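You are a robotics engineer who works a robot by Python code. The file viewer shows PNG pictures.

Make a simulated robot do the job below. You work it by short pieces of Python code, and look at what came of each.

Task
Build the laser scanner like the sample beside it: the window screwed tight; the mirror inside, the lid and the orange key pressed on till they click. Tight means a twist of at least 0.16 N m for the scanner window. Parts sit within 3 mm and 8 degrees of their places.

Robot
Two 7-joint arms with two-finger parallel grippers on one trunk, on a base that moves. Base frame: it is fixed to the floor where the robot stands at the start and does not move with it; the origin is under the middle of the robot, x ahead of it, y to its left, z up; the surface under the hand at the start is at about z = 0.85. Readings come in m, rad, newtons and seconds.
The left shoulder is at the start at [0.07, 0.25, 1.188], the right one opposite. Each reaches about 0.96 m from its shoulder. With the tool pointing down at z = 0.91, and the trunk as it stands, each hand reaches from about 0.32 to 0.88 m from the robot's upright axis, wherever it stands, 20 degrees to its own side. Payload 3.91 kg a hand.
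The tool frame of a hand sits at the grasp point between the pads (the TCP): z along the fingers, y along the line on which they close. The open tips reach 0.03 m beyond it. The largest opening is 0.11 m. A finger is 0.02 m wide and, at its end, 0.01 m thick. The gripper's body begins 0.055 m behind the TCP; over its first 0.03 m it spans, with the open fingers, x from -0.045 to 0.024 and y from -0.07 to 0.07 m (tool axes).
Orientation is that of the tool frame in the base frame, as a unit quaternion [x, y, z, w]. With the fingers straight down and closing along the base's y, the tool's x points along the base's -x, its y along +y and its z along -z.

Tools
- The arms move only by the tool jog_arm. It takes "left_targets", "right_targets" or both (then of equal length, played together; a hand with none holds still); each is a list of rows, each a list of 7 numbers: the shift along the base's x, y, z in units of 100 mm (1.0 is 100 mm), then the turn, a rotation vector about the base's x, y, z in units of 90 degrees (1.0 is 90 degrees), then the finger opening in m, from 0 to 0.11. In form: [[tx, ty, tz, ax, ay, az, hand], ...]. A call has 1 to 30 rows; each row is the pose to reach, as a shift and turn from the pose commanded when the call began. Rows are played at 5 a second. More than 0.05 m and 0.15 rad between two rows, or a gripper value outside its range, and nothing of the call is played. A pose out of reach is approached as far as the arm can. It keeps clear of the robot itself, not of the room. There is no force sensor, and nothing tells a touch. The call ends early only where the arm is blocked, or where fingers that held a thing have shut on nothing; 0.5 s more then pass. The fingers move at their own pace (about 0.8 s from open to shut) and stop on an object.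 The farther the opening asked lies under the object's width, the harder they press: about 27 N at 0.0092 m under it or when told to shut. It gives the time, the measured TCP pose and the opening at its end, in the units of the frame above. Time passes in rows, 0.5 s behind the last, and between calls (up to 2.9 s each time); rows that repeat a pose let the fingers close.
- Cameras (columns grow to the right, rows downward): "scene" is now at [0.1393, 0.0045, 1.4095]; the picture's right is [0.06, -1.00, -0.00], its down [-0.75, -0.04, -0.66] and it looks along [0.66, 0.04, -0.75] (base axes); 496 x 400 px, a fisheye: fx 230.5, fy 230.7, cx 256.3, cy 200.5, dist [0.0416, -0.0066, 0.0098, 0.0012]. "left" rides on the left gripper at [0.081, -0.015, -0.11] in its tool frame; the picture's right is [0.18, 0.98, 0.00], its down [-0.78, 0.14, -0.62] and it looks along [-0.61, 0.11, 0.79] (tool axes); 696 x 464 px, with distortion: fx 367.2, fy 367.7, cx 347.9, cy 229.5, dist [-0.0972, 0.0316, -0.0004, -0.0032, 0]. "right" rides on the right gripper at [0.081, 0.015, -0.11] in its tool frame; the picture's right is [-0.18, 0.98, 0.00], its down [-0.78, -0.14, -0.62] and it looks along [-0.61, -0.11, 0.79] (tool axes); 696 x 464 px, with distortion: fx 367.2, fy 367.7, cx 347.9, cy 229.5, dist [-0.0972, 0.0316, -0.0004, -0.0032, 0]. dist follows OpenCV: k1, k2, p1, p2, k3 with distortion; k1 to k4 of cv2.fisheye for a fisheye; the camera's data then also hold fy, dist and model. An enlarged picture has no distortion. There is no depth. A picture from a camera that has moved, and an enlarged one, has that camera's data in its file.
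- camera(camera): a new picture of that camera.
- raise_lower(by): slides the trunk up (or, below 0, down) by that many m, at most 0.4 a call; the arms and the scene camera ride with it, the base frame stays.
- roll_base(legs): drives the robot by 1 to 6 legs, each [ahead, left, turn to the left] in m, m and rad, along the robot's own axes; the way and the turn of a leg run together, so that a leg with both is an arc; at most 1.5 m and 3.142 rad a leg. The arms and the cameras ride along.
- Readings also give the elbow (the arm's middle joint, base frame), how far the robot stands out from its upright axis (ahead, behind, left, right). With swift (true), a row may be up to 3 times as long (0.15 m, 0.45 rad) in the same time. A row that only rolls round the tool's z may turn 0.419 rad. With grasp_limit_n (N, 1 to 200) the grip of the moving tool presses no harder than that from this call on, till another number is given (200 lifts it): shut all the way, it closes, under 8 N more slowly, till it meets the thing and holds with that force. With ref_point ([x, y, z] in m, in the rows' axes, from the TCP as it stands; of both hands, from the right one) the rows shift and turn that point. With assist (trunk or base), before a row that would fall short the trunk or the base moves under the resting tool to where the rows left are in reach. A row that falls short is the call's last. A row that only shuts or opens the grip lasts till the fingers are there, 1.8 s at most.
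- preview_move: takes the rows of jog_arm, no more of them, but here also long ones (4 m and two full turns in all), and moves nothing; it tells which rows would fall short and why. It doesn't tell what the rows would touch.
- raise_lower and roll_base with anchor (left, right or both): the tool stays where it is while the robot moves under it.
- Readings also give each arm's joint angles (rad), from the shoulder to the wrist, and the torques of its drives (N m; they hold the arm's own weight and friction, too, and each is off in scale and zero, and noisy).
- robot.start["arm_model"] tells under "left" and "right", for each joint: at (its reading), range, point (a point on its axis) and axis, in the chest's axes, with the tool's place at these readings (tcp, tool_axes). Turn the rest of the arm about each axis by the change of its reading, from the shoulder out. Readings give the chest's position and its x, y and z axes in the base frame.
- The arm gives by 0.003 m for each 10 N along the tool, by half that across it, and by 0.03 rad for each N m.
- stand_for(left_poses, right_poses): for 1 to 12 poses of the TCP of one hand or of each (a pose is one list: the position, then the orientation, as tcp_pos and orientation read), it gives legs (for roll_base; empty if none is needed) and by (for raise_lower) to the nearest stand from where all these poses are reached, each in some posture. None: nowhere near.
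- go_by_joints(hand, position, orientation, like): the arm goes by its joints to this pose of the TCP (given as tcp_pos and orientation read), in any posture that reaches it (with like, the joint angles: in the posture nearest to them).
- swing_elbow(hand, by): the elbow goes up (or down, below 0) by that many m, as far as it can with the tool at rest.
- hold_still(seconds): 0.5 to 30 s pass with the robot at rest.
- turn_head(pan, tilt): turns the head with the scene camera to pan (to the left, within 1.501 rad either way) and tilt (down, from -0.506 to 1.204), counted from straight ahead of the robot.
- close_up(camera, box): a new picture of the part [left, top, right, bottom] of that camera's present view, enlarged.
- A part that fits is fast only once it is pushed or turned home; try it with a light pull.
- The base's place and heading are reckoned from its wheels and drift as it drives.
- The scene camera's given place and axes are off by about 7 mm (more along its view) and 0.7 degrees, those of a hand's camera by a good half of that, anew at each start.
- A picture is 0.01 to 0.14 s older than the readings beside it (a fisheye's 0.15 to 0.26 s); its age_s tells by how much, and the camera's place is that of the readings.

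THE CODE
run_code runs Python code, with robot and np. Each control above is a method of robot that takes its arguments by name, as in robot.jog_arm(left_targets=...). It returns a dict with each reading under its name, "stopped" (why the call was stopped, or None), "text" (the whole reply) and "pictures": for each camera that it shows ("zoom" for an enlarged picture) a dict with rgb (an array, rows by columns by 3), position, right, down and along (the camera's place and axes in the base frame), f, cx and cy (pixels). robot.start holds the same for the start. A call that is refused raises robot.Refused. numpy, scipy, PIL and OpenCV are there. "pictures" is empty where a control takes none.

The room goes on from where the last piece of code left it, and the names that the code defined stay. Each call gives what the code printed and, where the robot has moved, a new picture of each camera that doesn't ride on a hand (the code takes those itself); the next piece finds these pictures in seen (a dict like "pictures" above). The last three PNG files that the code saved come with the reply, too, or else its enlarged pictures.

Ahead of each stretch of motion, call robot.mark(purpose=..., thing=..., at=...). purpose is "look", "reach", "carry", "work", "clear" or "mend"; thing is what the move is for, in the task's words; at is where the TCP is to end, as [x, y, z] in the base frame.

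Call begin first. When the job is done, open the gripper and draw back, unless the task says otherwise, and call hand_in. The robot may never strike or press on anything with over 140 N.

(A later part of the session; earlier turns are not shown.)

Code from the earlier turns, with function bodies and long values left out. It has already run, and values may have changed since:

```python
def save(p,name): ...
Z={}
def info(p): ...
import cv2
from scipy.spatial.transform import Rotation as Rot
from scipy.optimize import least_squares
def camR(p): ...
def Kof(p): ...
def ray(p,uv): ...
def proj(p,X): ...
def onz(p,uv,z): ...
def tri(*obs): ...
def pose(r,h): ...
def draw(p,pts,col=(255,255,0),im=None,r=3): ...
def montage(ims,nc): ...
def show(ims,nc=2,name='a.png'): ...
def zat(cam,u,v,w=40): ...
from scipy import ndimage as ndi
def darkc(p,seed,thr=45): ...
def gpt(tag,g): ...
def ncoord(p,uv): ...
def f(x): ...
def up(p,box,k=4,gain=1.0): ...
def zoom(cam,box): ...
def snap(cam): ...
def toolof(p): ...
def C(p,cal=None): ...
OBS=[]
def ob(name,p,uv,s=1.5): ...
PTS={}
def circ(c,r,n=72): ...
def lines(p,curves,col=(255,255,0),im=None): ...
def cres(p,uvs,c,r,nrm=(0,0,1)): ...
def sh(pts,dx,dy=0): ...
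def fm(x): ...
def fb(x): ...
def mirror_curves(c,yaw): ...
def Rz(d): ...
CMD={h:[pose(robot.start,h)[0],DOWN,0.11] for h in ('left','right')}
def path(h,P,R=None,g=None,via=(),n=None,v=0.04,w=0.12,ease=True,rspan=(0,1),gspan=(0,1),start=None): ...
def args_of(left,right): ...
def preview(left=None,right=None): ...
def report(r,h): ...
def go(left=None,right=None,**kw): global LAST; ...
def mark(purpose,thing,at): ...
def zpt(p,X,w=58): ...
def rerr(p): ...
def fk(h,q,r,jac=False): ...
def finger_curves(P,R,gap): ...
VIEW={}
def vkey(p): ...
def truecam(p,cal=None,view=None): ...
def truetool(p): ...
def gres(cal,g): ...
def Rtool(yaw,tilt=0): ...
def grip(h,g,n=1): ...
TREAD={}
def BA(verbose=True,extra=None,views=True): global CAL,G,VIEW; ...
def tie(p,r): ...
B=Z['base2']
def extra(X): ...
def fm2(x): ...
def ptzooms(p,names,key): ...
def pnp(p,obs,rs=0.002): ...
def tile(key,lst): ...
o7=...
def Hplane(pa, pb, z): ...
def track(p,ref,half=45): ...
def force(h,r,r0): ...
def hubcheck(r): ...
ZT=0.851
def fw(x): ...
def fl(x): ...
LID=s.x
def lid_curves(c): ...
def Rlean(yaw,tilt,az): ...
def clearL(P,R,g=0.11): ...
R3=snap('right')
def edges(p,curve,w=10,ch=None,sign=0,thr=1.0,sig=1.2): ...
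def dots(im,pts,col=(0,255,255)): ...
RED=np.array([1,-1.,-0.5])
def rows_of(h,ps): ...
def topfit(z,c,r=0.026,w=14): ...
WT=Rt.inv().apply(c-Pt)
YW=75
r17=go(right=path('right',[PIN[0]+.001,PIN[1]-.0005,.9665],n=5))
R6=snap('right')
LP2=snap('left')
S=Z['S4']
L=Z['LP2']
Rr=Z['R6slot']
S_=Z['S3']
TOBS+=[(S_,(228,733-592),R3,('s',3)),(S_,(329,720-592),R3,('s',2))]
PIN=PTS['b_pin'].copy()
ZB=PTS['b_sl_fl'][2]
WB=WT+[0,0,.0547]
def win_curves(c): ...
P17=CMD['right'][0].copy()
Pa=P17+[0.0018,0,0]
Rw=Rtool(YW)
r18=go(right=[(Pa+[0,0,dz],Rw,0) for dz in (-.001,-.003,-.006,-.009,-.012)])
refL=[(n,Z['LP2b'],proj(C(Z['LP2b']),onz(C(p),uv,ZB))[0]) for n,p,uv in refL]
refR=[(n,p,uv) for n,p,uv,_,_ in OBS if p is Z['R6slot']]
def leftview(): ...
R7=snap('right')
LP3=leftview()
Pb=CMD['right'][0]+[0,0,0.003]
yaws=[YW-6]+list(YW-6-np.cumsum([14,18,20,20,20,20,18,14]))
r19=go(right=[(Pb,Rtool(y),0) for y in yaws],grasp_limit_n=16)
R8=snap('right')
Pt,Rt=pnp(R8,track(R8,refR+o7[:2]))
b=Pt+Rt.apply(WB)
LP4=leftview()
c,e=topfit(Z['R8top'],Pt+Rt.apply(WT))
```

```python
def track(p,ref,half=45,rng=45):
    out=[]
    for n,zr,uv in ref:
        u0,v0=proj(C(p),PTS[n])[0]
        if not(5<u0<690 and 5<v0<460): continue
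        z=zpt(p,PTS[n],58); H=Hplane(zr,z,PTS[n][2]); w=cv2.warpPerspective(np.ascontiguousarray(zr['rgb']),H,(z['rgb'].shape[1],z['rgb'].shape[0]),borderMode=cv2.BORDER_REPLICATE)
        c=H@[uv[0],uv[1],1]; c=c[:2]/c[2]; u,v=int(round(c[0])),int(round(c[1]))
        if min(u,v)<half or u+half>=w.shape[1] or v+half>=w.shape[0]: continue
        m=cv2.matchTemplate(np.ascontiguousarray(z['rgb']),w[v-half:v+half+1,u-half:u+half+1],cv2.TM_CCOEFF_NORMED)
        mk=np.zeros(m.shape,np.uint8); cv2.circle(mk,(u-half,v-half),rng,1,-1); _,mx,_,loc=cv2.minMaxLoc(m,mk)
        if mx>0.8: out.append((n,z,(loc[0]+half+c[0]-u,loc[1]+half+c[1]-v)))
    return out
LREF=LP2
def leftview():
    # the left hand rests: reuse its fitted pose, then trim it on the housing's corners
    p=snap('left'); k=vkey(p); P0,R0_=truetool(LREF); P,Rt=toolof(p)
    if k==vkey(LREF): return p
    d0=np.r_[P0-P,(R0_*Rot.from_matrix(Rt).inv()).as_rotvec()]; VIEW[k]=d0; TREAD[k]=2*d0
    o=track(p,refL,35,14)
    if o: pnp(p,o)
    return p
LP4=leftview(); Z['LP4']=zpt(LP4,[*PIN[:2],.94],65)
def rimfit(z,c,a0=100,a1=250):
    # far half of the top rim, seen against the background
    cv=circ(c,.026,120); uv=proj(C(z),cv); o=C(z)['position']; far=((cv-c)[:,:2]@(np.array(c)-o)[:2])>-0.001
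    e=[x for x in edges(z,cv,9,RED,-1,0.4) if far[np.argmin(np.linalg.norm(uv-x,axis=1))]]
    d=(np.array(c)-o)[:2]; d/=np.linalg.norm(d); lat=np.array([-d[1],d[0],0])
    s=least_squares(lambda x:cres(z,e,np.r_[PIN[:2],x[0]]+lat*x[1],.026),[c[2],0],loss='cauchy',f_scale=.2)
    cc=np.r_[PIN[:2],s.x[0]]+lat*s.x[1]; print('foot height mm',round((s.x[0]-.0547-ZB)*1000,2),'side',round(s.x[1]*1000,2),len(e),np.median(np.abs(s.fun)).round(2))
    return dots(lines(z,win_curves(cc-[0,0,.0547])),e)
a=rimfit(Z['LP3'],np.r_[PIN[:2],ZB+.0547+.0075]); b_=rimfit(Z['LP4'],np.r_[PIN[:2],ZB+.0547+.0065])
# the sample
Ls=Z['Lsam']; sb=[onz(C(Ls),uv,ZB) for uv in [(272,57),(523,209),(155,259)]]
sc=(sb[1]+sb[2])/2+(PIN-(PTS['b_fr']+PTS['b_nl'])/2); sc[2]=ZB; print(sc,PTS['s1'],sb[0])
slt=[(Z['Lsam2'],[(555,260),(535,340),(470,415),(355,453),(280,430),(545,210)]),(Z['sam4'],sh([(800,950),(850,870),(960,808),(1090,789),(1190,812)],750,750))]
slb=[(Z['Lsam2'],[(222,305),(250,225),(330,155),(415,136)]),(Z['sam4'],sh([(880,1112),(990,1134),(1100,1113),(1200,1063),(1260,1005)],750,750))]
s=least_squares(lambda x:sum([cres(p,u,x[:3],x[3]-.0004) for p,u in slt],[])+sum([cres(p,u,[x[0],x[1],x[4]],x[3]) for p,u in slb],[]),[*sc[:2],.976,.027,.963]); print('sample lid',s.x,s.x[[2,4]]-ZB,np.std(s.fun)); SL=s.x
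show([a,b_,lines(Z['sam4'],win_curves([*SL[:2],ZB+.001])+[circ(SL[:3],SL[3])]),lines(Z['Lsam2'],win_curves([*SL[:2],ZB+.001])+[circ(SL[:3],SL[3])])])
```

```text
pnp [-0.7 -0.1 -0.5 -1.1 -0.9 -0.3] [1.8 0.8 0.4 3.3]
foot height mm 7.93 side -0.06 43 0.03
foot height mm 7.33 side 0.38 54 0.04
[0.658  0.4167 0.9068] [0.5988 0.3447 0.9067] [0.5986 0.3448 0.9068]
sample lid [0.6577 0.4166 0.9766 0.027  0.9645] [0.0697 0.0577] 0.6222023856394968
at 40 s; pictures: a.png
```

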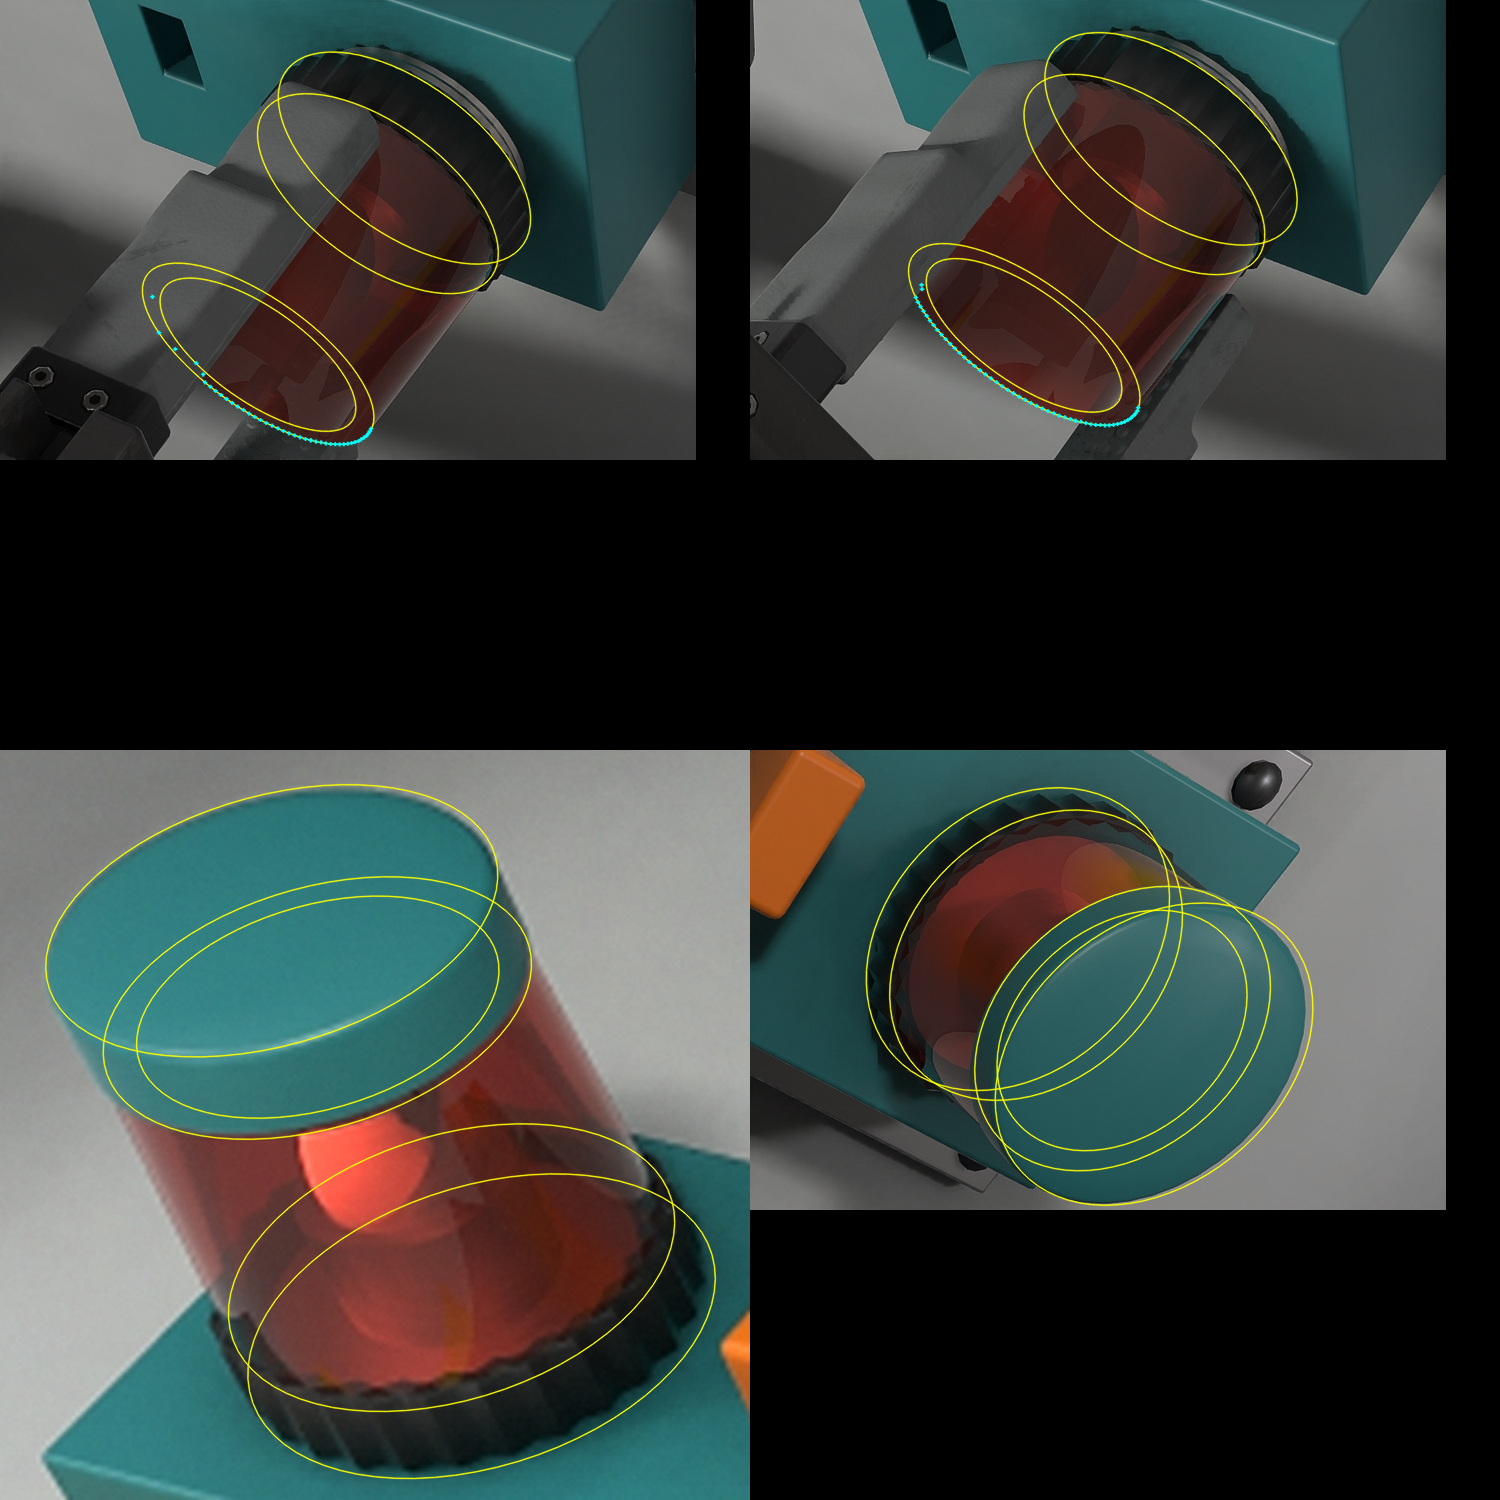

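```python
Pb=CMD['right'][0]+[0,0,-0.001]
mark('work','scanner window',Pb)
yaws=list(-75-np.cumsum([7,15,20,21,21,21,21,21,18,14]))
r20=go(right=[(Pb,Rtool(y),0) for y in yaws]); YAW=yaws[-1]
print(YAW,'F',force('right',r20,r17))
def slip(pa,pb):
    # angular shift of the knurl in the hand picture (deg, modulo a tooth)
    out=[]
    for p in (pa,pb):
        Pt,Rt=truetool(p); a=np.radians(np.arange(-50,50,.1)); X=Pt+Rt.apply(WB+np.c_[.0297*np.cos(a),.0297*np.sin(a),0*a]); uv=proj(C(p),X)
        g=ndi.map_coordinates(p['rgb'][...,1].astype(float)-p['rgb'][...,0],uv.T[::-1],order=1); out.append(g-ndi.gaussian_filter1d(g,80))
    return out
R9=snap('right'); tie(R9,r20)
LP5=leftview(); Z['LP5']=zpt(LP5,[*PIN[:2],.94],65)
show([R8,R9,rimfit(Z['LP5'],np.r_[PIN[:2],ZB+.0547+.006]),Z['LP5']])
```

```text
right t 42.6 pos [0.4947 0.1795 0.9591] err mm [-2.2  1.   2.6] rot err deg [-0.11  0.23  0.01] gap 0.0543
  q [1.297, -0.113, -1.365, 1.454, -1.873, 1.768, 2.801] tau [22.48, -2.32, 6.63, 2.65, -0.57, -0.34, 0.02]
-254 F [-0.1  5.1 -6.4]
pnp [-0.6 -0.5 -0.8 -0.4 -0.2 -2.4] [0.5 0.4]
foot height mm 5.97 side -0.24 57 0.03
at 43 s; pictures: scene, a.png
```

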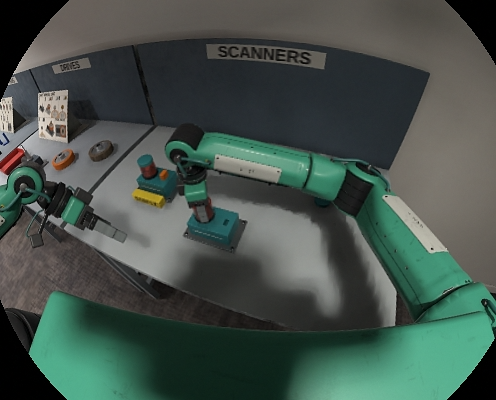

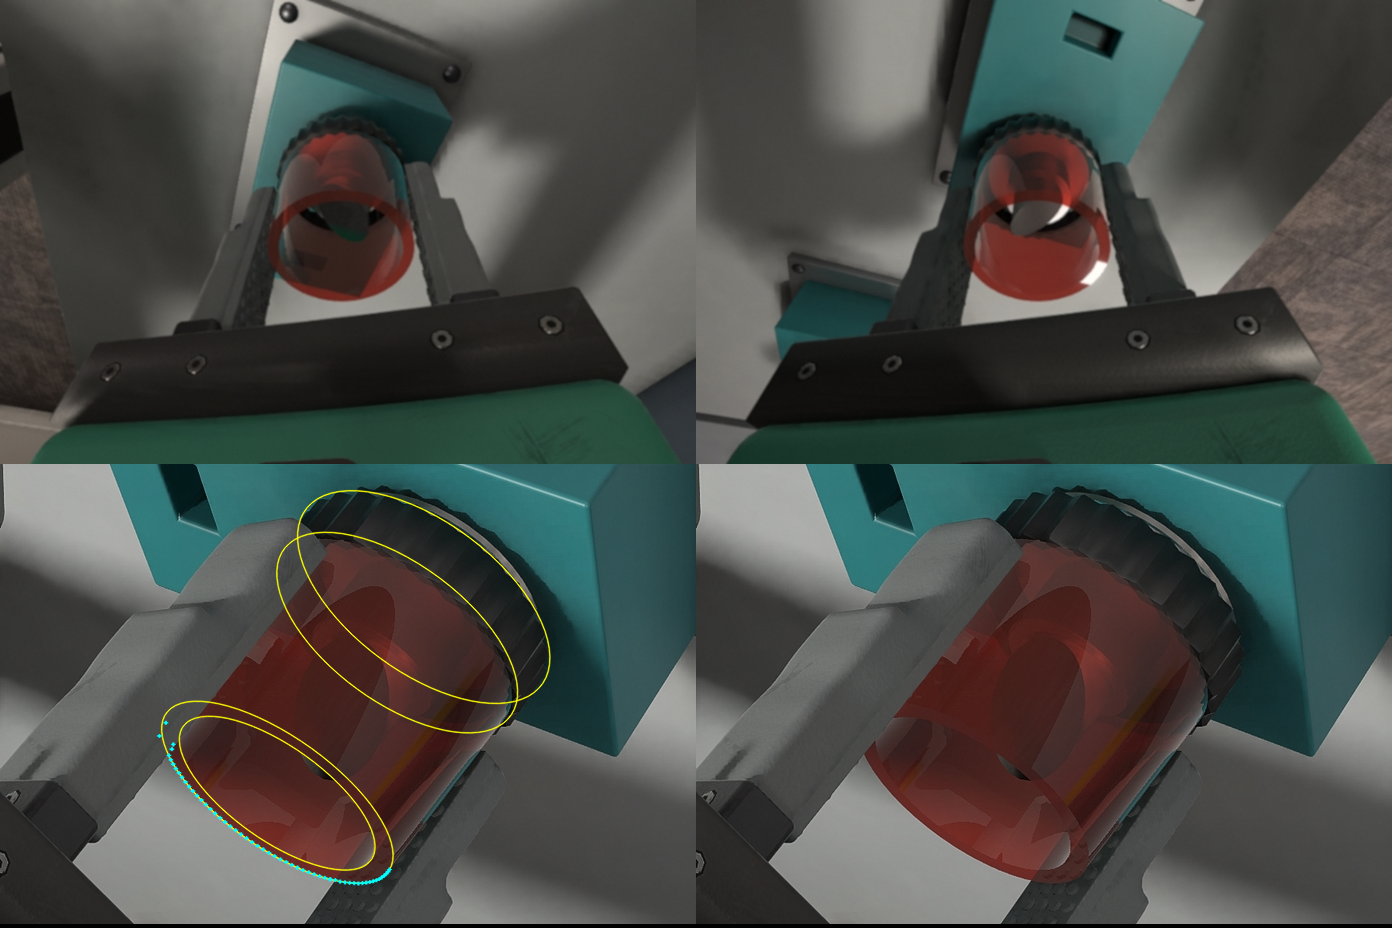

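```python
def sweep(P,y0,y1,g,mx=23):
    tot=abs(y1-y0); n=int(np.ceil(tot/mx+1.3)); w=np.ones(n); w[0]=w[-1]=.5; w[1]=w[-2]=.85
    return [(P,Rtool(y0+(y1-y0)*s),g) for s in np.cumsum(w)/w.sum()]
Pb=CMD['right'][0]+[-0.001,0,0.0005]
mark('work','scanner window',Pb)
r21=go(right=[(Pb,Rtool(YAW),0.07)]*2+sweep(Pb,YAW,72,0.07))
R10=snap('right'); tie(R10,r21); Pt,Rt=truetool(R10); z=zpt(R10,Pt+Rt.apply(WT),105); c,e=topfit(z,Pt+Rt.apply(WT),w=28); print('top in tool',Rt.inv().apply(c-Pt),e)
show([R10,lines(z,[circ(c,.026)])])
```

```text
right t 46.6 pos [0.4939 0.1786 0.9591] err mm [-2.   0.1  2.1] rot err deg [-0.23  0.12  0.18] gap 0.0704
  q [1.513, -0.094, -1.6, 1.457, -1.627, 1.541, -2.848] tau [25.18, -0.39, 9.47, 1.83, -0.07, -0.02, 0.04]
top in tool [-0.0006  0.0004 -0.009 ] 0.016872824251695784
at 47 s; pictures: scene, a.png
```

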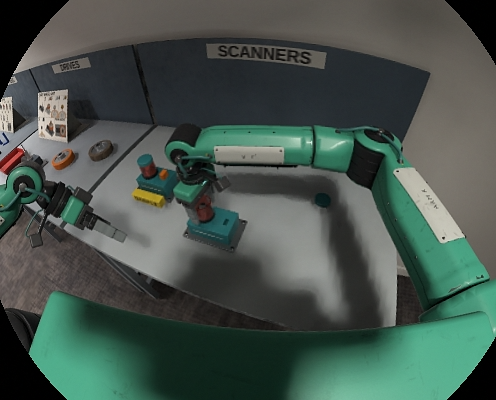

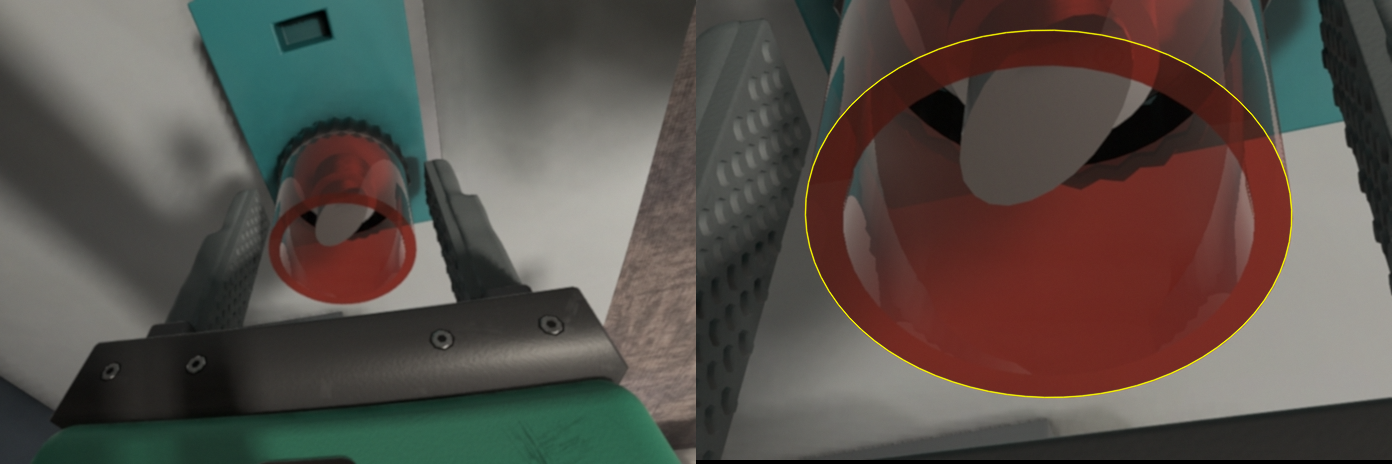

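```python
Pc=Pb+[0,0,-0.0012]
mark('work','scanner window',Pc)
K0=zoom('right',[275,100,415,190])
r22=go(right=[(Pb,Rtool(72),0),(Pc,Rtool(66),0)]+sweep(Pc,66,-92,0),grasp_limit_n=10); YAW=-92
R11=snap('right'); K1=zoom('right',[275,100,415,190])
LP6=leftview(); Z['LP6']=zpt(LP6,[*PIN[:2],.94],65)
show([K0,K1,rimfit(Z['LP6'],np.r_[PIN[:2],ZB+.0547+.005]),Z['LP6']])
```

```text
right t 51.4 pos [0.4945 0.1812 0.9585] err mm [-1.4  2.7  2.7] rot err deg [ 0.08 -0.08 -0.27] gap 0.0538
  q [1.431, -0.093, -1.517, 1.463, -1.719, 1.616, 0.016] tau [23.53, -0.58, 8.24, 3.51, 0.6, 0.68, -0.07]
pnp [-0.2  0.3  1.9  0.5 -0.4 -0.9] [0.6 0.4 0.5 0.5]
foot height mm 5.28 side 0.08 57 0.03
at 51 s; pictures: scene, a.png
```

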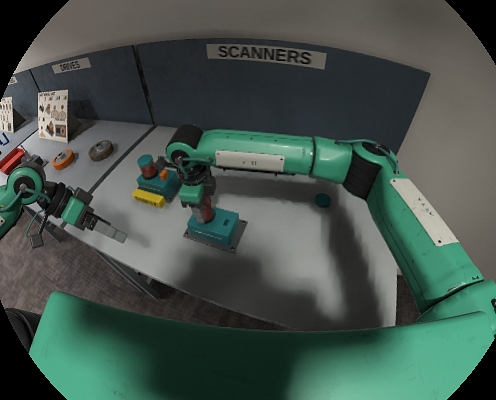

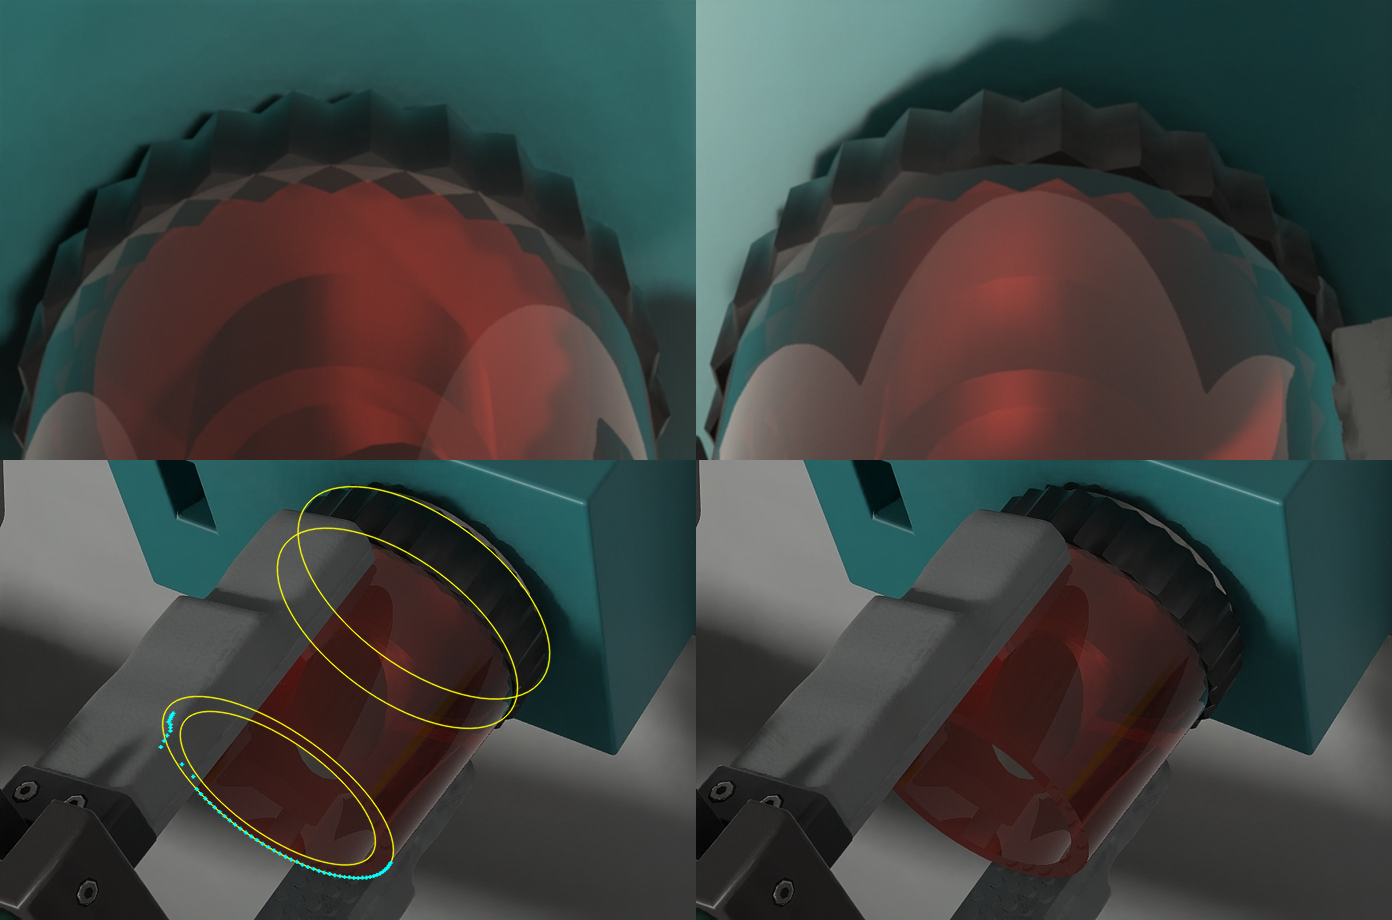

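```python
Pc=CMD['right'][0]+[0,0,-0.001]
mark('work','scanner window',Pc)
r23=go(right=[(Pc,Rtool(YAW-7),0)]+sweep(Pc,YAW-7,-256,0)); YAW=-256
R12=snap('right'); K2=zoom('right',[275,100,415,190])
LP7=leftview(); Z['LP7']=zpt(LP7,[*PIN[:2],.94],65)
show([K1,K2,rimfit(Z['LP7'],np.r_[PIN[:2],ZB+.0547+.0045]),Z['LP7']])
```

```text
right t 53.8 pos [0.4934 0.1786 0.9575] err mm [-2.5  0.1  2.7] rot err deg [-0.14 -0.18 -0.03] gap 0.0538
  q [1.307, -0.11, -1.379, 1.461, -1.866, 1.754, 2.845] tau [22.52, -3.48, 7.89, 4.52, 0.0, -0.07, 0.1]
pnp [ 0.1 -0.1  1.5  0.3 -0.1 -1.3] [0.5 0.4]
foot height mm 4.15 side -0.13 55 0.04
at 54 s; pictures: scene, a.png
```

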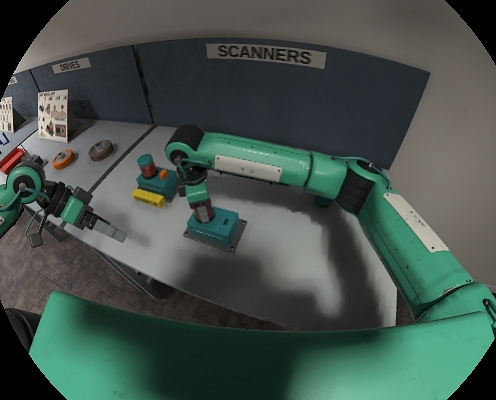

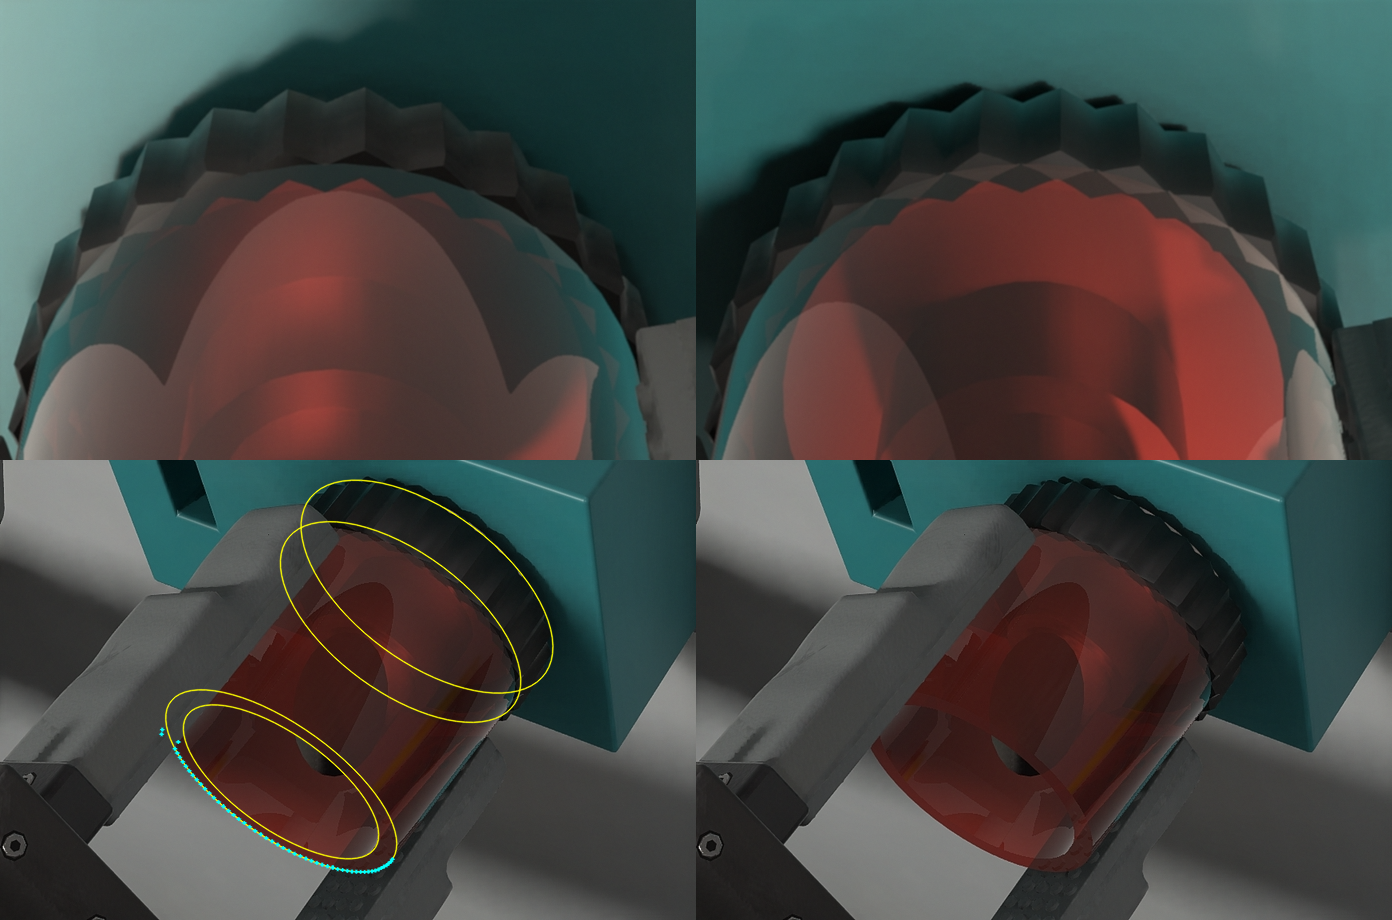

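```python
Pb=CMD['right'][0]+[0,0,0.0005]
mark('work','scanner window',Pb)
r24=go(right=[(Pb,Rtool(YAW),0.07)]*2+sweep(Pb,YAW,72,0.07)+[(Pb,Rtool(72),0)]); YAW=72
K3=zoom('right',[275,100,415,190])
Pc=Pb+[0,0,-0.001]
r25=go(right=[(Pc,Rtool(YAW-7),0)]+sweep(Pc,YAW-7,-48,0,20)); YAW=-48
K4=zoom('right',[275,100,415,190])
LP8=leftview(); Z['LP8']=zpt(LP8,[*PIN[:2],.935],65)
show([K3,K4,rimfit(Z['LP8'],np.r_[PIN[:2],ZB+.0547+.0035]),Z['LP8']])
```

```text
right t 59.7 pos [0.4932 0.1783 0.9571] err mm [-2.7 -0.2  1.8] rot err deg [-0.2   0.28  0.02] gap 0.0547
  q [1.51, -0.093, -1.6, 1.461, -1.628, 1.539, -2.847] tau [25.6, -0.24, 9.79, 1.78, -0.13, 0.01, 0.04]
right t 61.7 pos [0.4939 0.1803 0.9548] err mm [-2.   1.8  0.5] rot err deg [ 0.1  -0.05 -0.16] gap 0.0547
  q [1.459, -0.091, -1.552, 1.463, -1.686, 1.583, -0.749] tau [24.21, 0.09, 8.36, 1.91, -0.11, 0.65, 0.06]
pnp [-1.1  0.9  0.4  0.9  0.3 -2.2] [0.6 0.4 0.6]
foot height mm 3.75 side -0.08 66 0.02
at 62 s; pictures: scene, a.png
```

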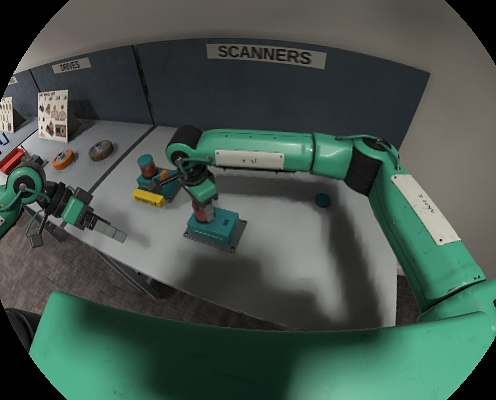

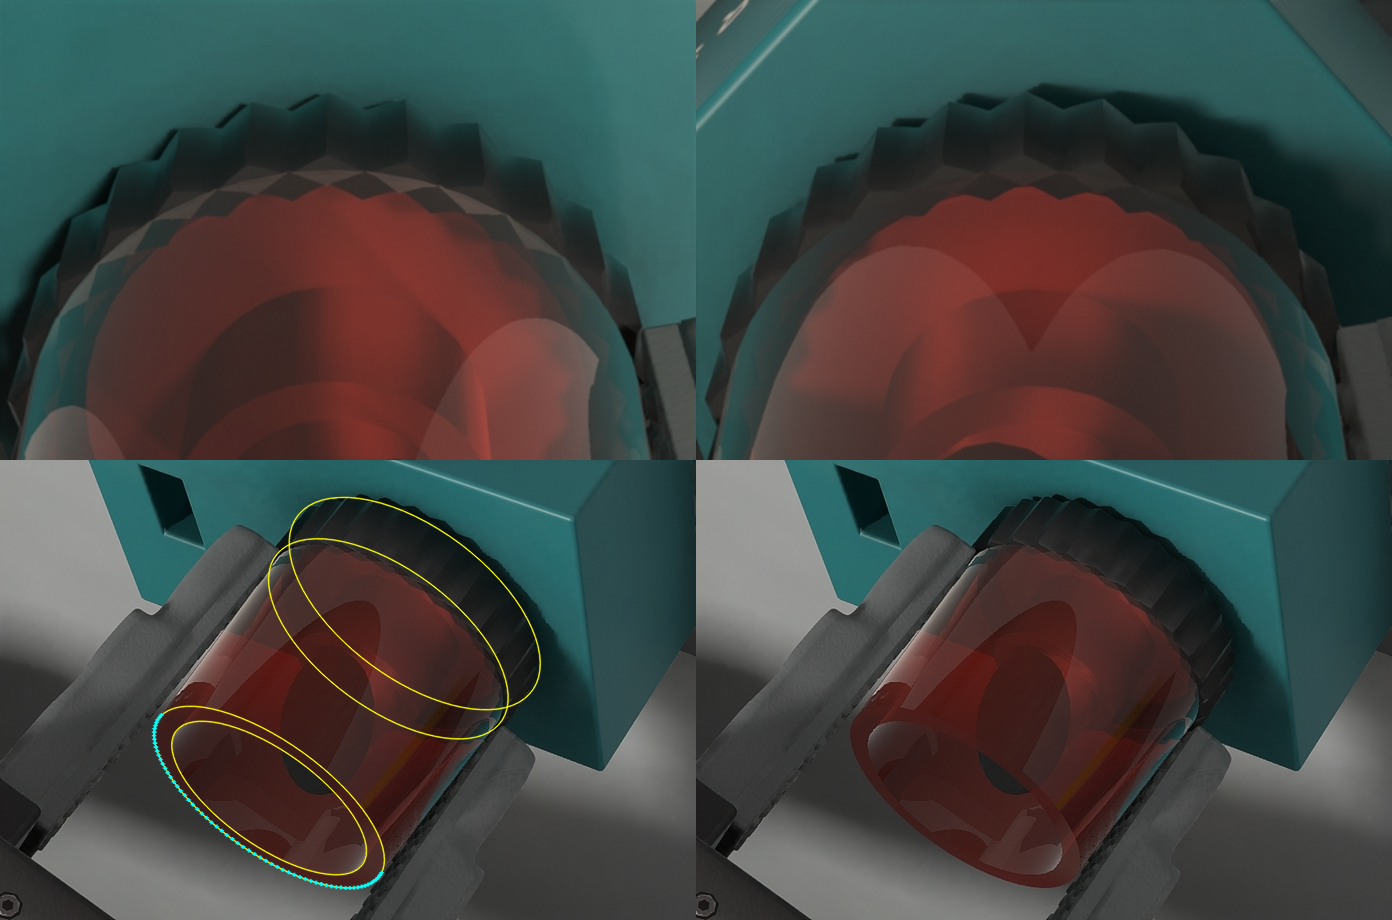

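```python
Ks=[K4]
for y1 in (-152,-256):
    Pc=CMD['right'][0]+[0,0,-0.0006]
    mark('work','scanner window',Pc)
    r26=go(right=[(Pc,Rtool(YAW-7),0)]+sweep(Pc,YAW-7,y1,0,21)); YAW=y1
    Ks.append(zoom('right',[275,100,415,190]))
    if r26['stopped'] or r26['right_joint torques'][6]>0.24: break
LP9=leftview(); Z['LP9']=zpt(LP9,[*PIN[:2],.935],65)
show(Ks+[rimfit(Z['LP9'],np.r_[PIN[:2],ZB+.0547+.003])])
```

```text
right t 63.5 pos [0.4947 0.1791 0.9556] err mm [-1.2  0.6  1.9] rot err deg [-0.03  0.11 -0.23] gap 0.0547
  q [1.401, -0.094, -1.489, 1.463, -1.752, 1.644, 1.056] tau [24.11, -0.93, 8.7, 3.21, 0.36, 0.86, 0.02]
right t 65.2 pos [0.4959 0.1787 0.9541] err mm [-0.   0.2  1. ] rot err deg [-0.16 -0.02 -0.19] gap 0.0547
  q [1.299, -0.106, -1.381, 1.463, -1.871, 1.749, 2.845] tau [21.98, -4.19, 7.77, 4.85, 0.37, 0.11, 0.01]
pnp [-0.8  0.5 -0.1  0.3  0.3 -2.3] [0.3 0.2]
foot height mm 2.41 side -0.2 59 0.04
at 65 s; pictures: scene, a.png
```

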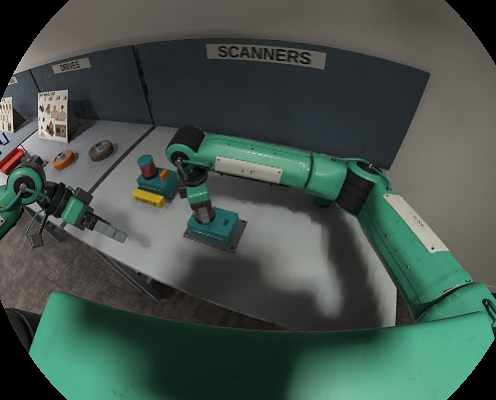

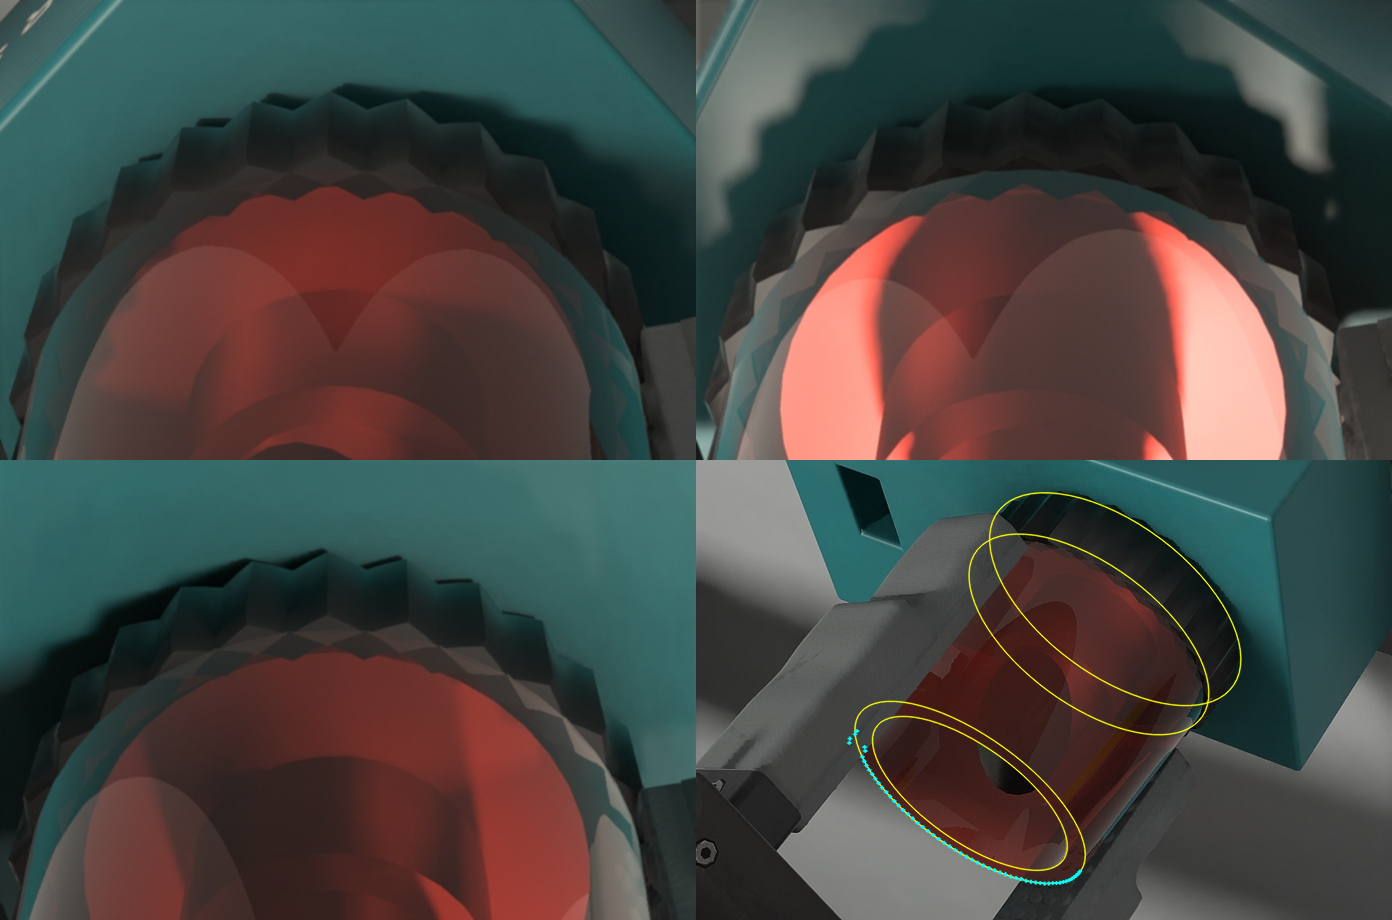

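```python
Pb=CMD['right'][0]+[-0.0005,0,0.001]
mark('work','scanner window',Pb)
r27=go(right=[(Pb,Rtool(YAW),0.07)]*2+sweep(Pb,YAW,72,0.07)+[(Pb,Rtool(72),0)]); YAW=72
Ks=[zoom('right',[275,100,415,190])]
for y1 in (12,-48):
    Pc=CMD['right'][0]+[0,0,-0.0005]
    r28=go(right=[(Pc,Rtool(YAW-d),0) for d in (7,20,36,51,60)]); YAW=y1
    Ks.append(zoom('right',[275,100,415,190]))
    if r28['stopped'] or r28['right_joint torques'][6]>0.22: break
LP10=leftview(); Z['LP10']=zpt(LP10,[*PIN[:2],.935],65)
show(Ks+[rimfit(Z['LP10'],np.r_[PIN[:2],ZB+.0547+.002])])
```

```text
right t 71.0 pos [0.4939 0.1786 0.9553] err mm [-1.5  0.1  1.2] rot err deg [-0.07  0.09  0.18] gap 0.0545
  q [1.511, -0.093, -1.609, 1.461, -1.628, 1.531, -2.845] tau [24.57, -2.43, 10.0, 3.06, 0.32, -0.6, 0.09]
right t 73.0 pos [0.4935 0.1791 0.955 ] err mm [-1.9  0.6  1.4] rot err deg [ 0.1   0.13 -0.29] gap 0.0545
  q [1.477, -0.093, -1.573, 1.461, -1.665, 1.566, -1.794] tau [24.06, 0.0, 8.13, 1.46, -0.03, -0.15, -0.02]
right t 74.6 pos [0.4938 0.1793 0.9542] err mm [-1.6  0.8  1.1] rot err deg [0.4  0.33 0.2 ] gap 0.0542
  q [1.456, -0.091, -1.55, 1.463, -1.686, 1.581, -0.757] tau [24.99, 1.19, 7.86, 2.38, -0.11, 0.98, 0.22]
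pnp [-1.1  0.9  0.3  0.8  0.4 -2.2] [0.6 0.4 0.6]
foot height mm 1.96 side -0.06 66 0.02
at 75 s; pictures: scene, a.png
```

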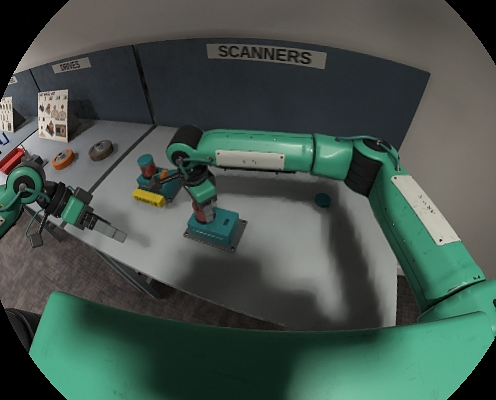

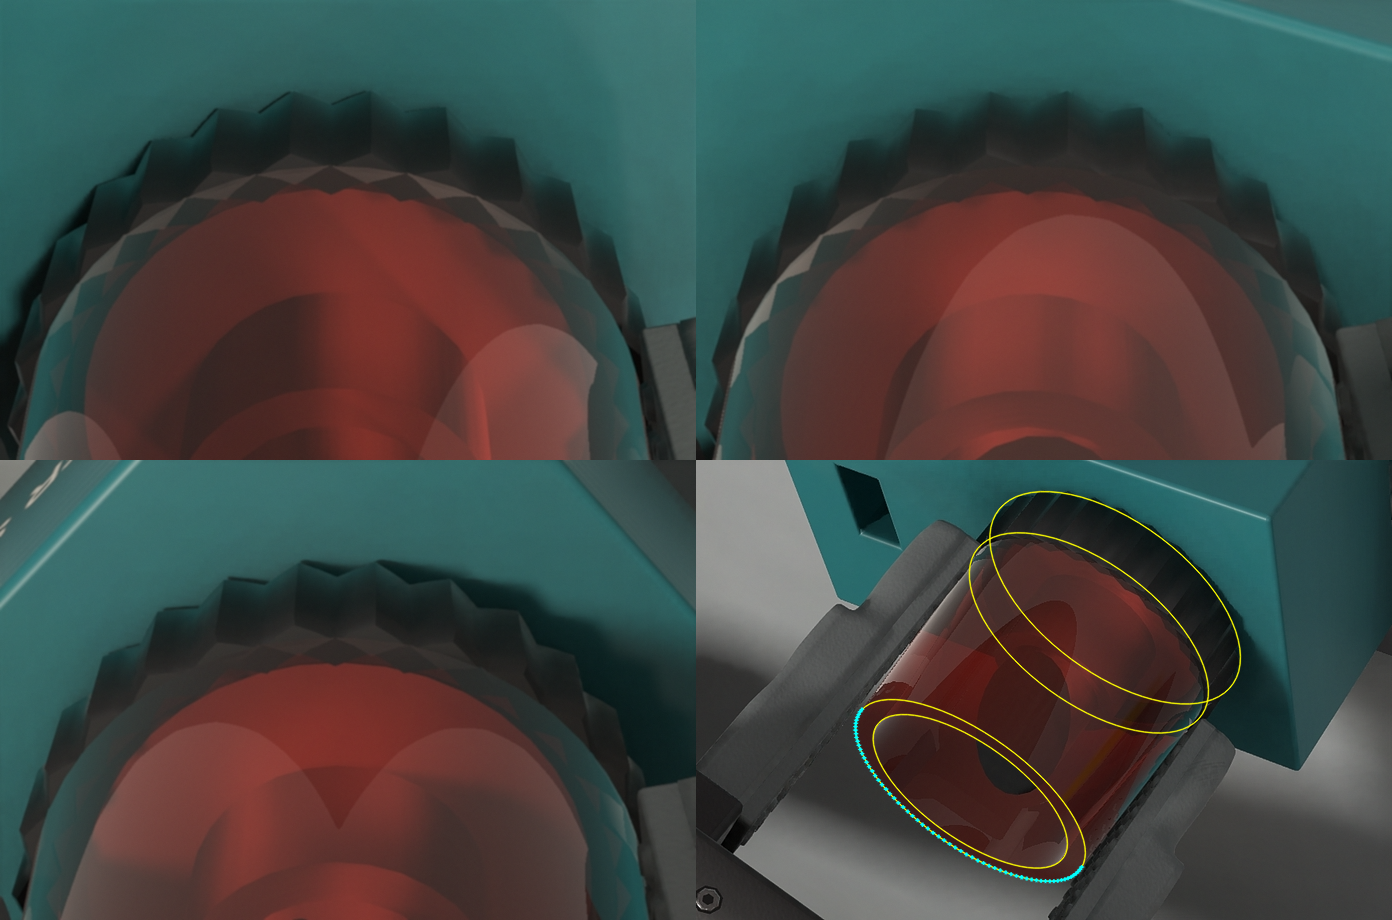

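```python
Pc=CMD['right'][0]
mark('work','scanner window',Pc)
r29=go(right=[(Pc,Rtool(YAW-d),0) for d in (1,4,9,14,18)],grasp_limit_n=18); YAW-=18
Ks.append(zoom('right',[275,100,415,190]))
LP11=leftview(); Z['LP11']=zpt(LP11,[*PIN[:2],.935],65)
show(Ks[-2:]+[Z['LP10'],rimfit(Z['LP11'],np.r_[PIN[:2],ZB+.0547+.002])])
```

```text
right t 76.0 pos [0.4951 0.1802 0.9541] err mm [-0.3  1.7  1. ] rot err deg [0.12 0.19 0.91] gap 0.0543
  q [1.45, -0.091, -1.545, 1.463, -1.696, 1.588, -0.452] tau [24.43, 0.24, 9.08, 2.11, 0.23, 0.9, 0.32]
pnp [-1.   0.9  0.2  0.6  0.1 -2.2] [0.5 0.4 0.4]
foot height mm 2.0 side 0.03 66 0.02
at 76 s; pictures: scene, a.png
```

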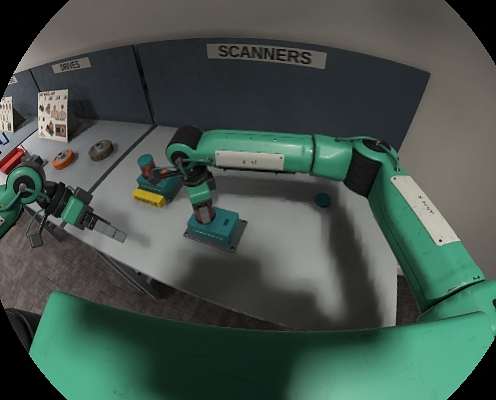

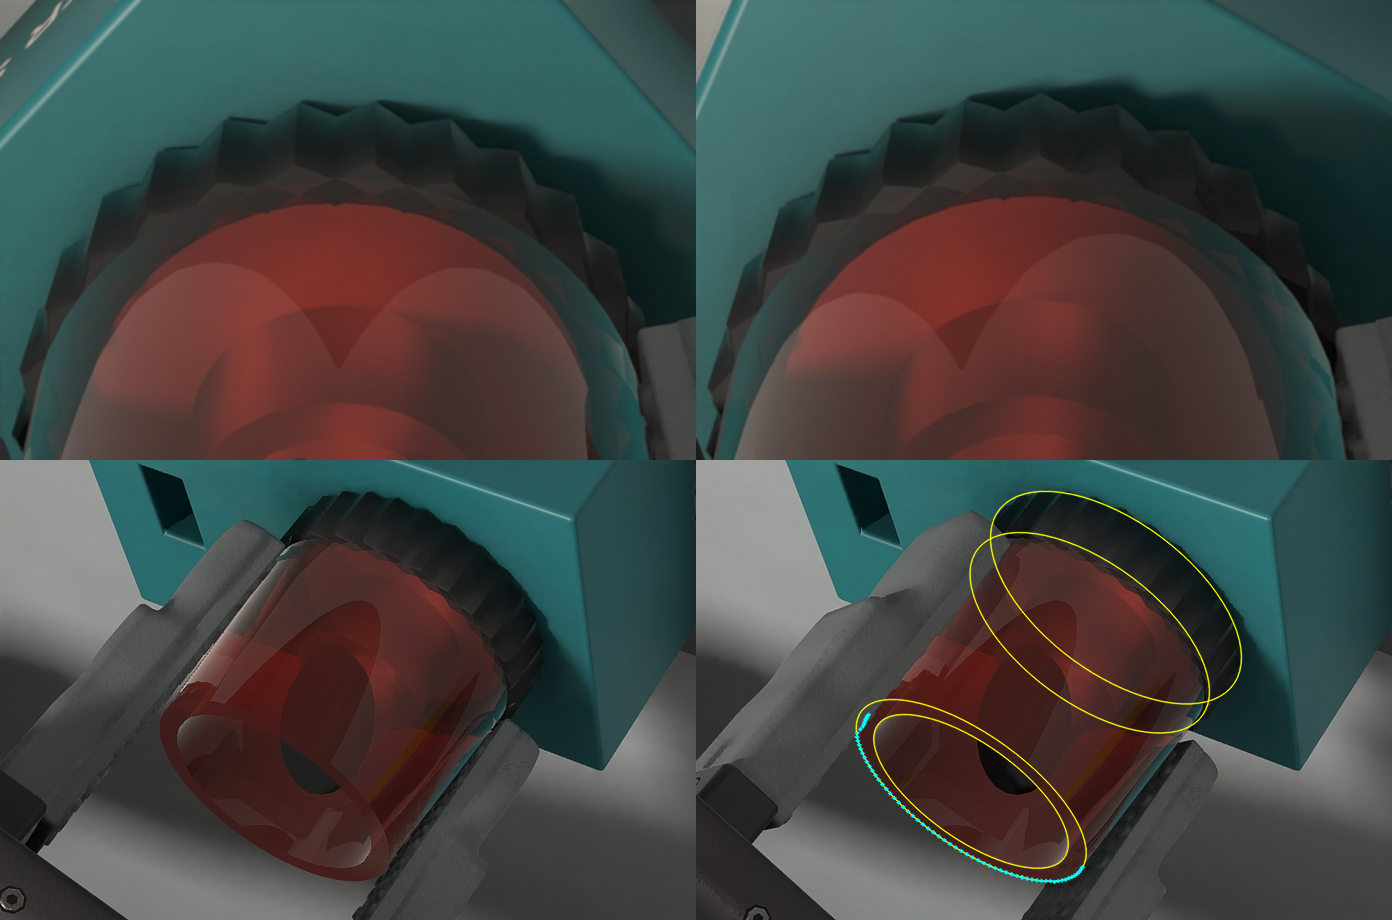

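```python
P0=CMD['right'][0]; YL=5
a=[(P0,Rtool(YAW),0.078)]
ps=a+path('right',[*LID[:2],.94],Rtool(YL),.085,via=[P0+[0,0,.11],[LID[0]-.01,LID[1]+.03,1.04]],start=a[-1],rspan=(.2,1),n=17)
preview(right=ps)
mark('reach','lid',[*LID[:2],.885])
r30=go(right=ps,grasp_limit_n=200)
R13=snap('right'); tie(R13,r30); Z['R13']=zpt(R13,[*LID[:2],.86],95)
LP12=leftview(); Z['LP12']=zpt(LP12,[*PIN[:2],.935],65)
print(proj(C(LP12),LID[:3]))
show([R13,lines(Z['R13'],lid_curves([*LID[:2],ZT])),rimfit(Z['LP12'],np.r_[PIN[:2],ZB+.0547+.002]),np.concatenate([Z[k]['rgb'][10:160,280:560] for k in ('LP10','LP11','LP12')],0)*2])
```

```text
every row is in reach
right t 80.2 pos [ 0.6153 -0.1701  0.9411] err mm [-1.7  1.1  1.1] rot err deg [-0.11 -0.    0.04] gap 0.0843
  q [1.428, 0.644, -1.508, 1.656, -1.691, 1.555, -2.218] tau [25.64, 1.47, 9.02, 2.91, -0.07, -0.33, 0.05]
pnp [ 1.1 -0.1  0.1  0.2 -0.7  0.2] [0.4 0.5 0.5 0.6]
[[186.1434 207.8989]]
foot height mm 1.92 side -0.08 66 0.03
at 80 s; pictures: scene, a.png
```

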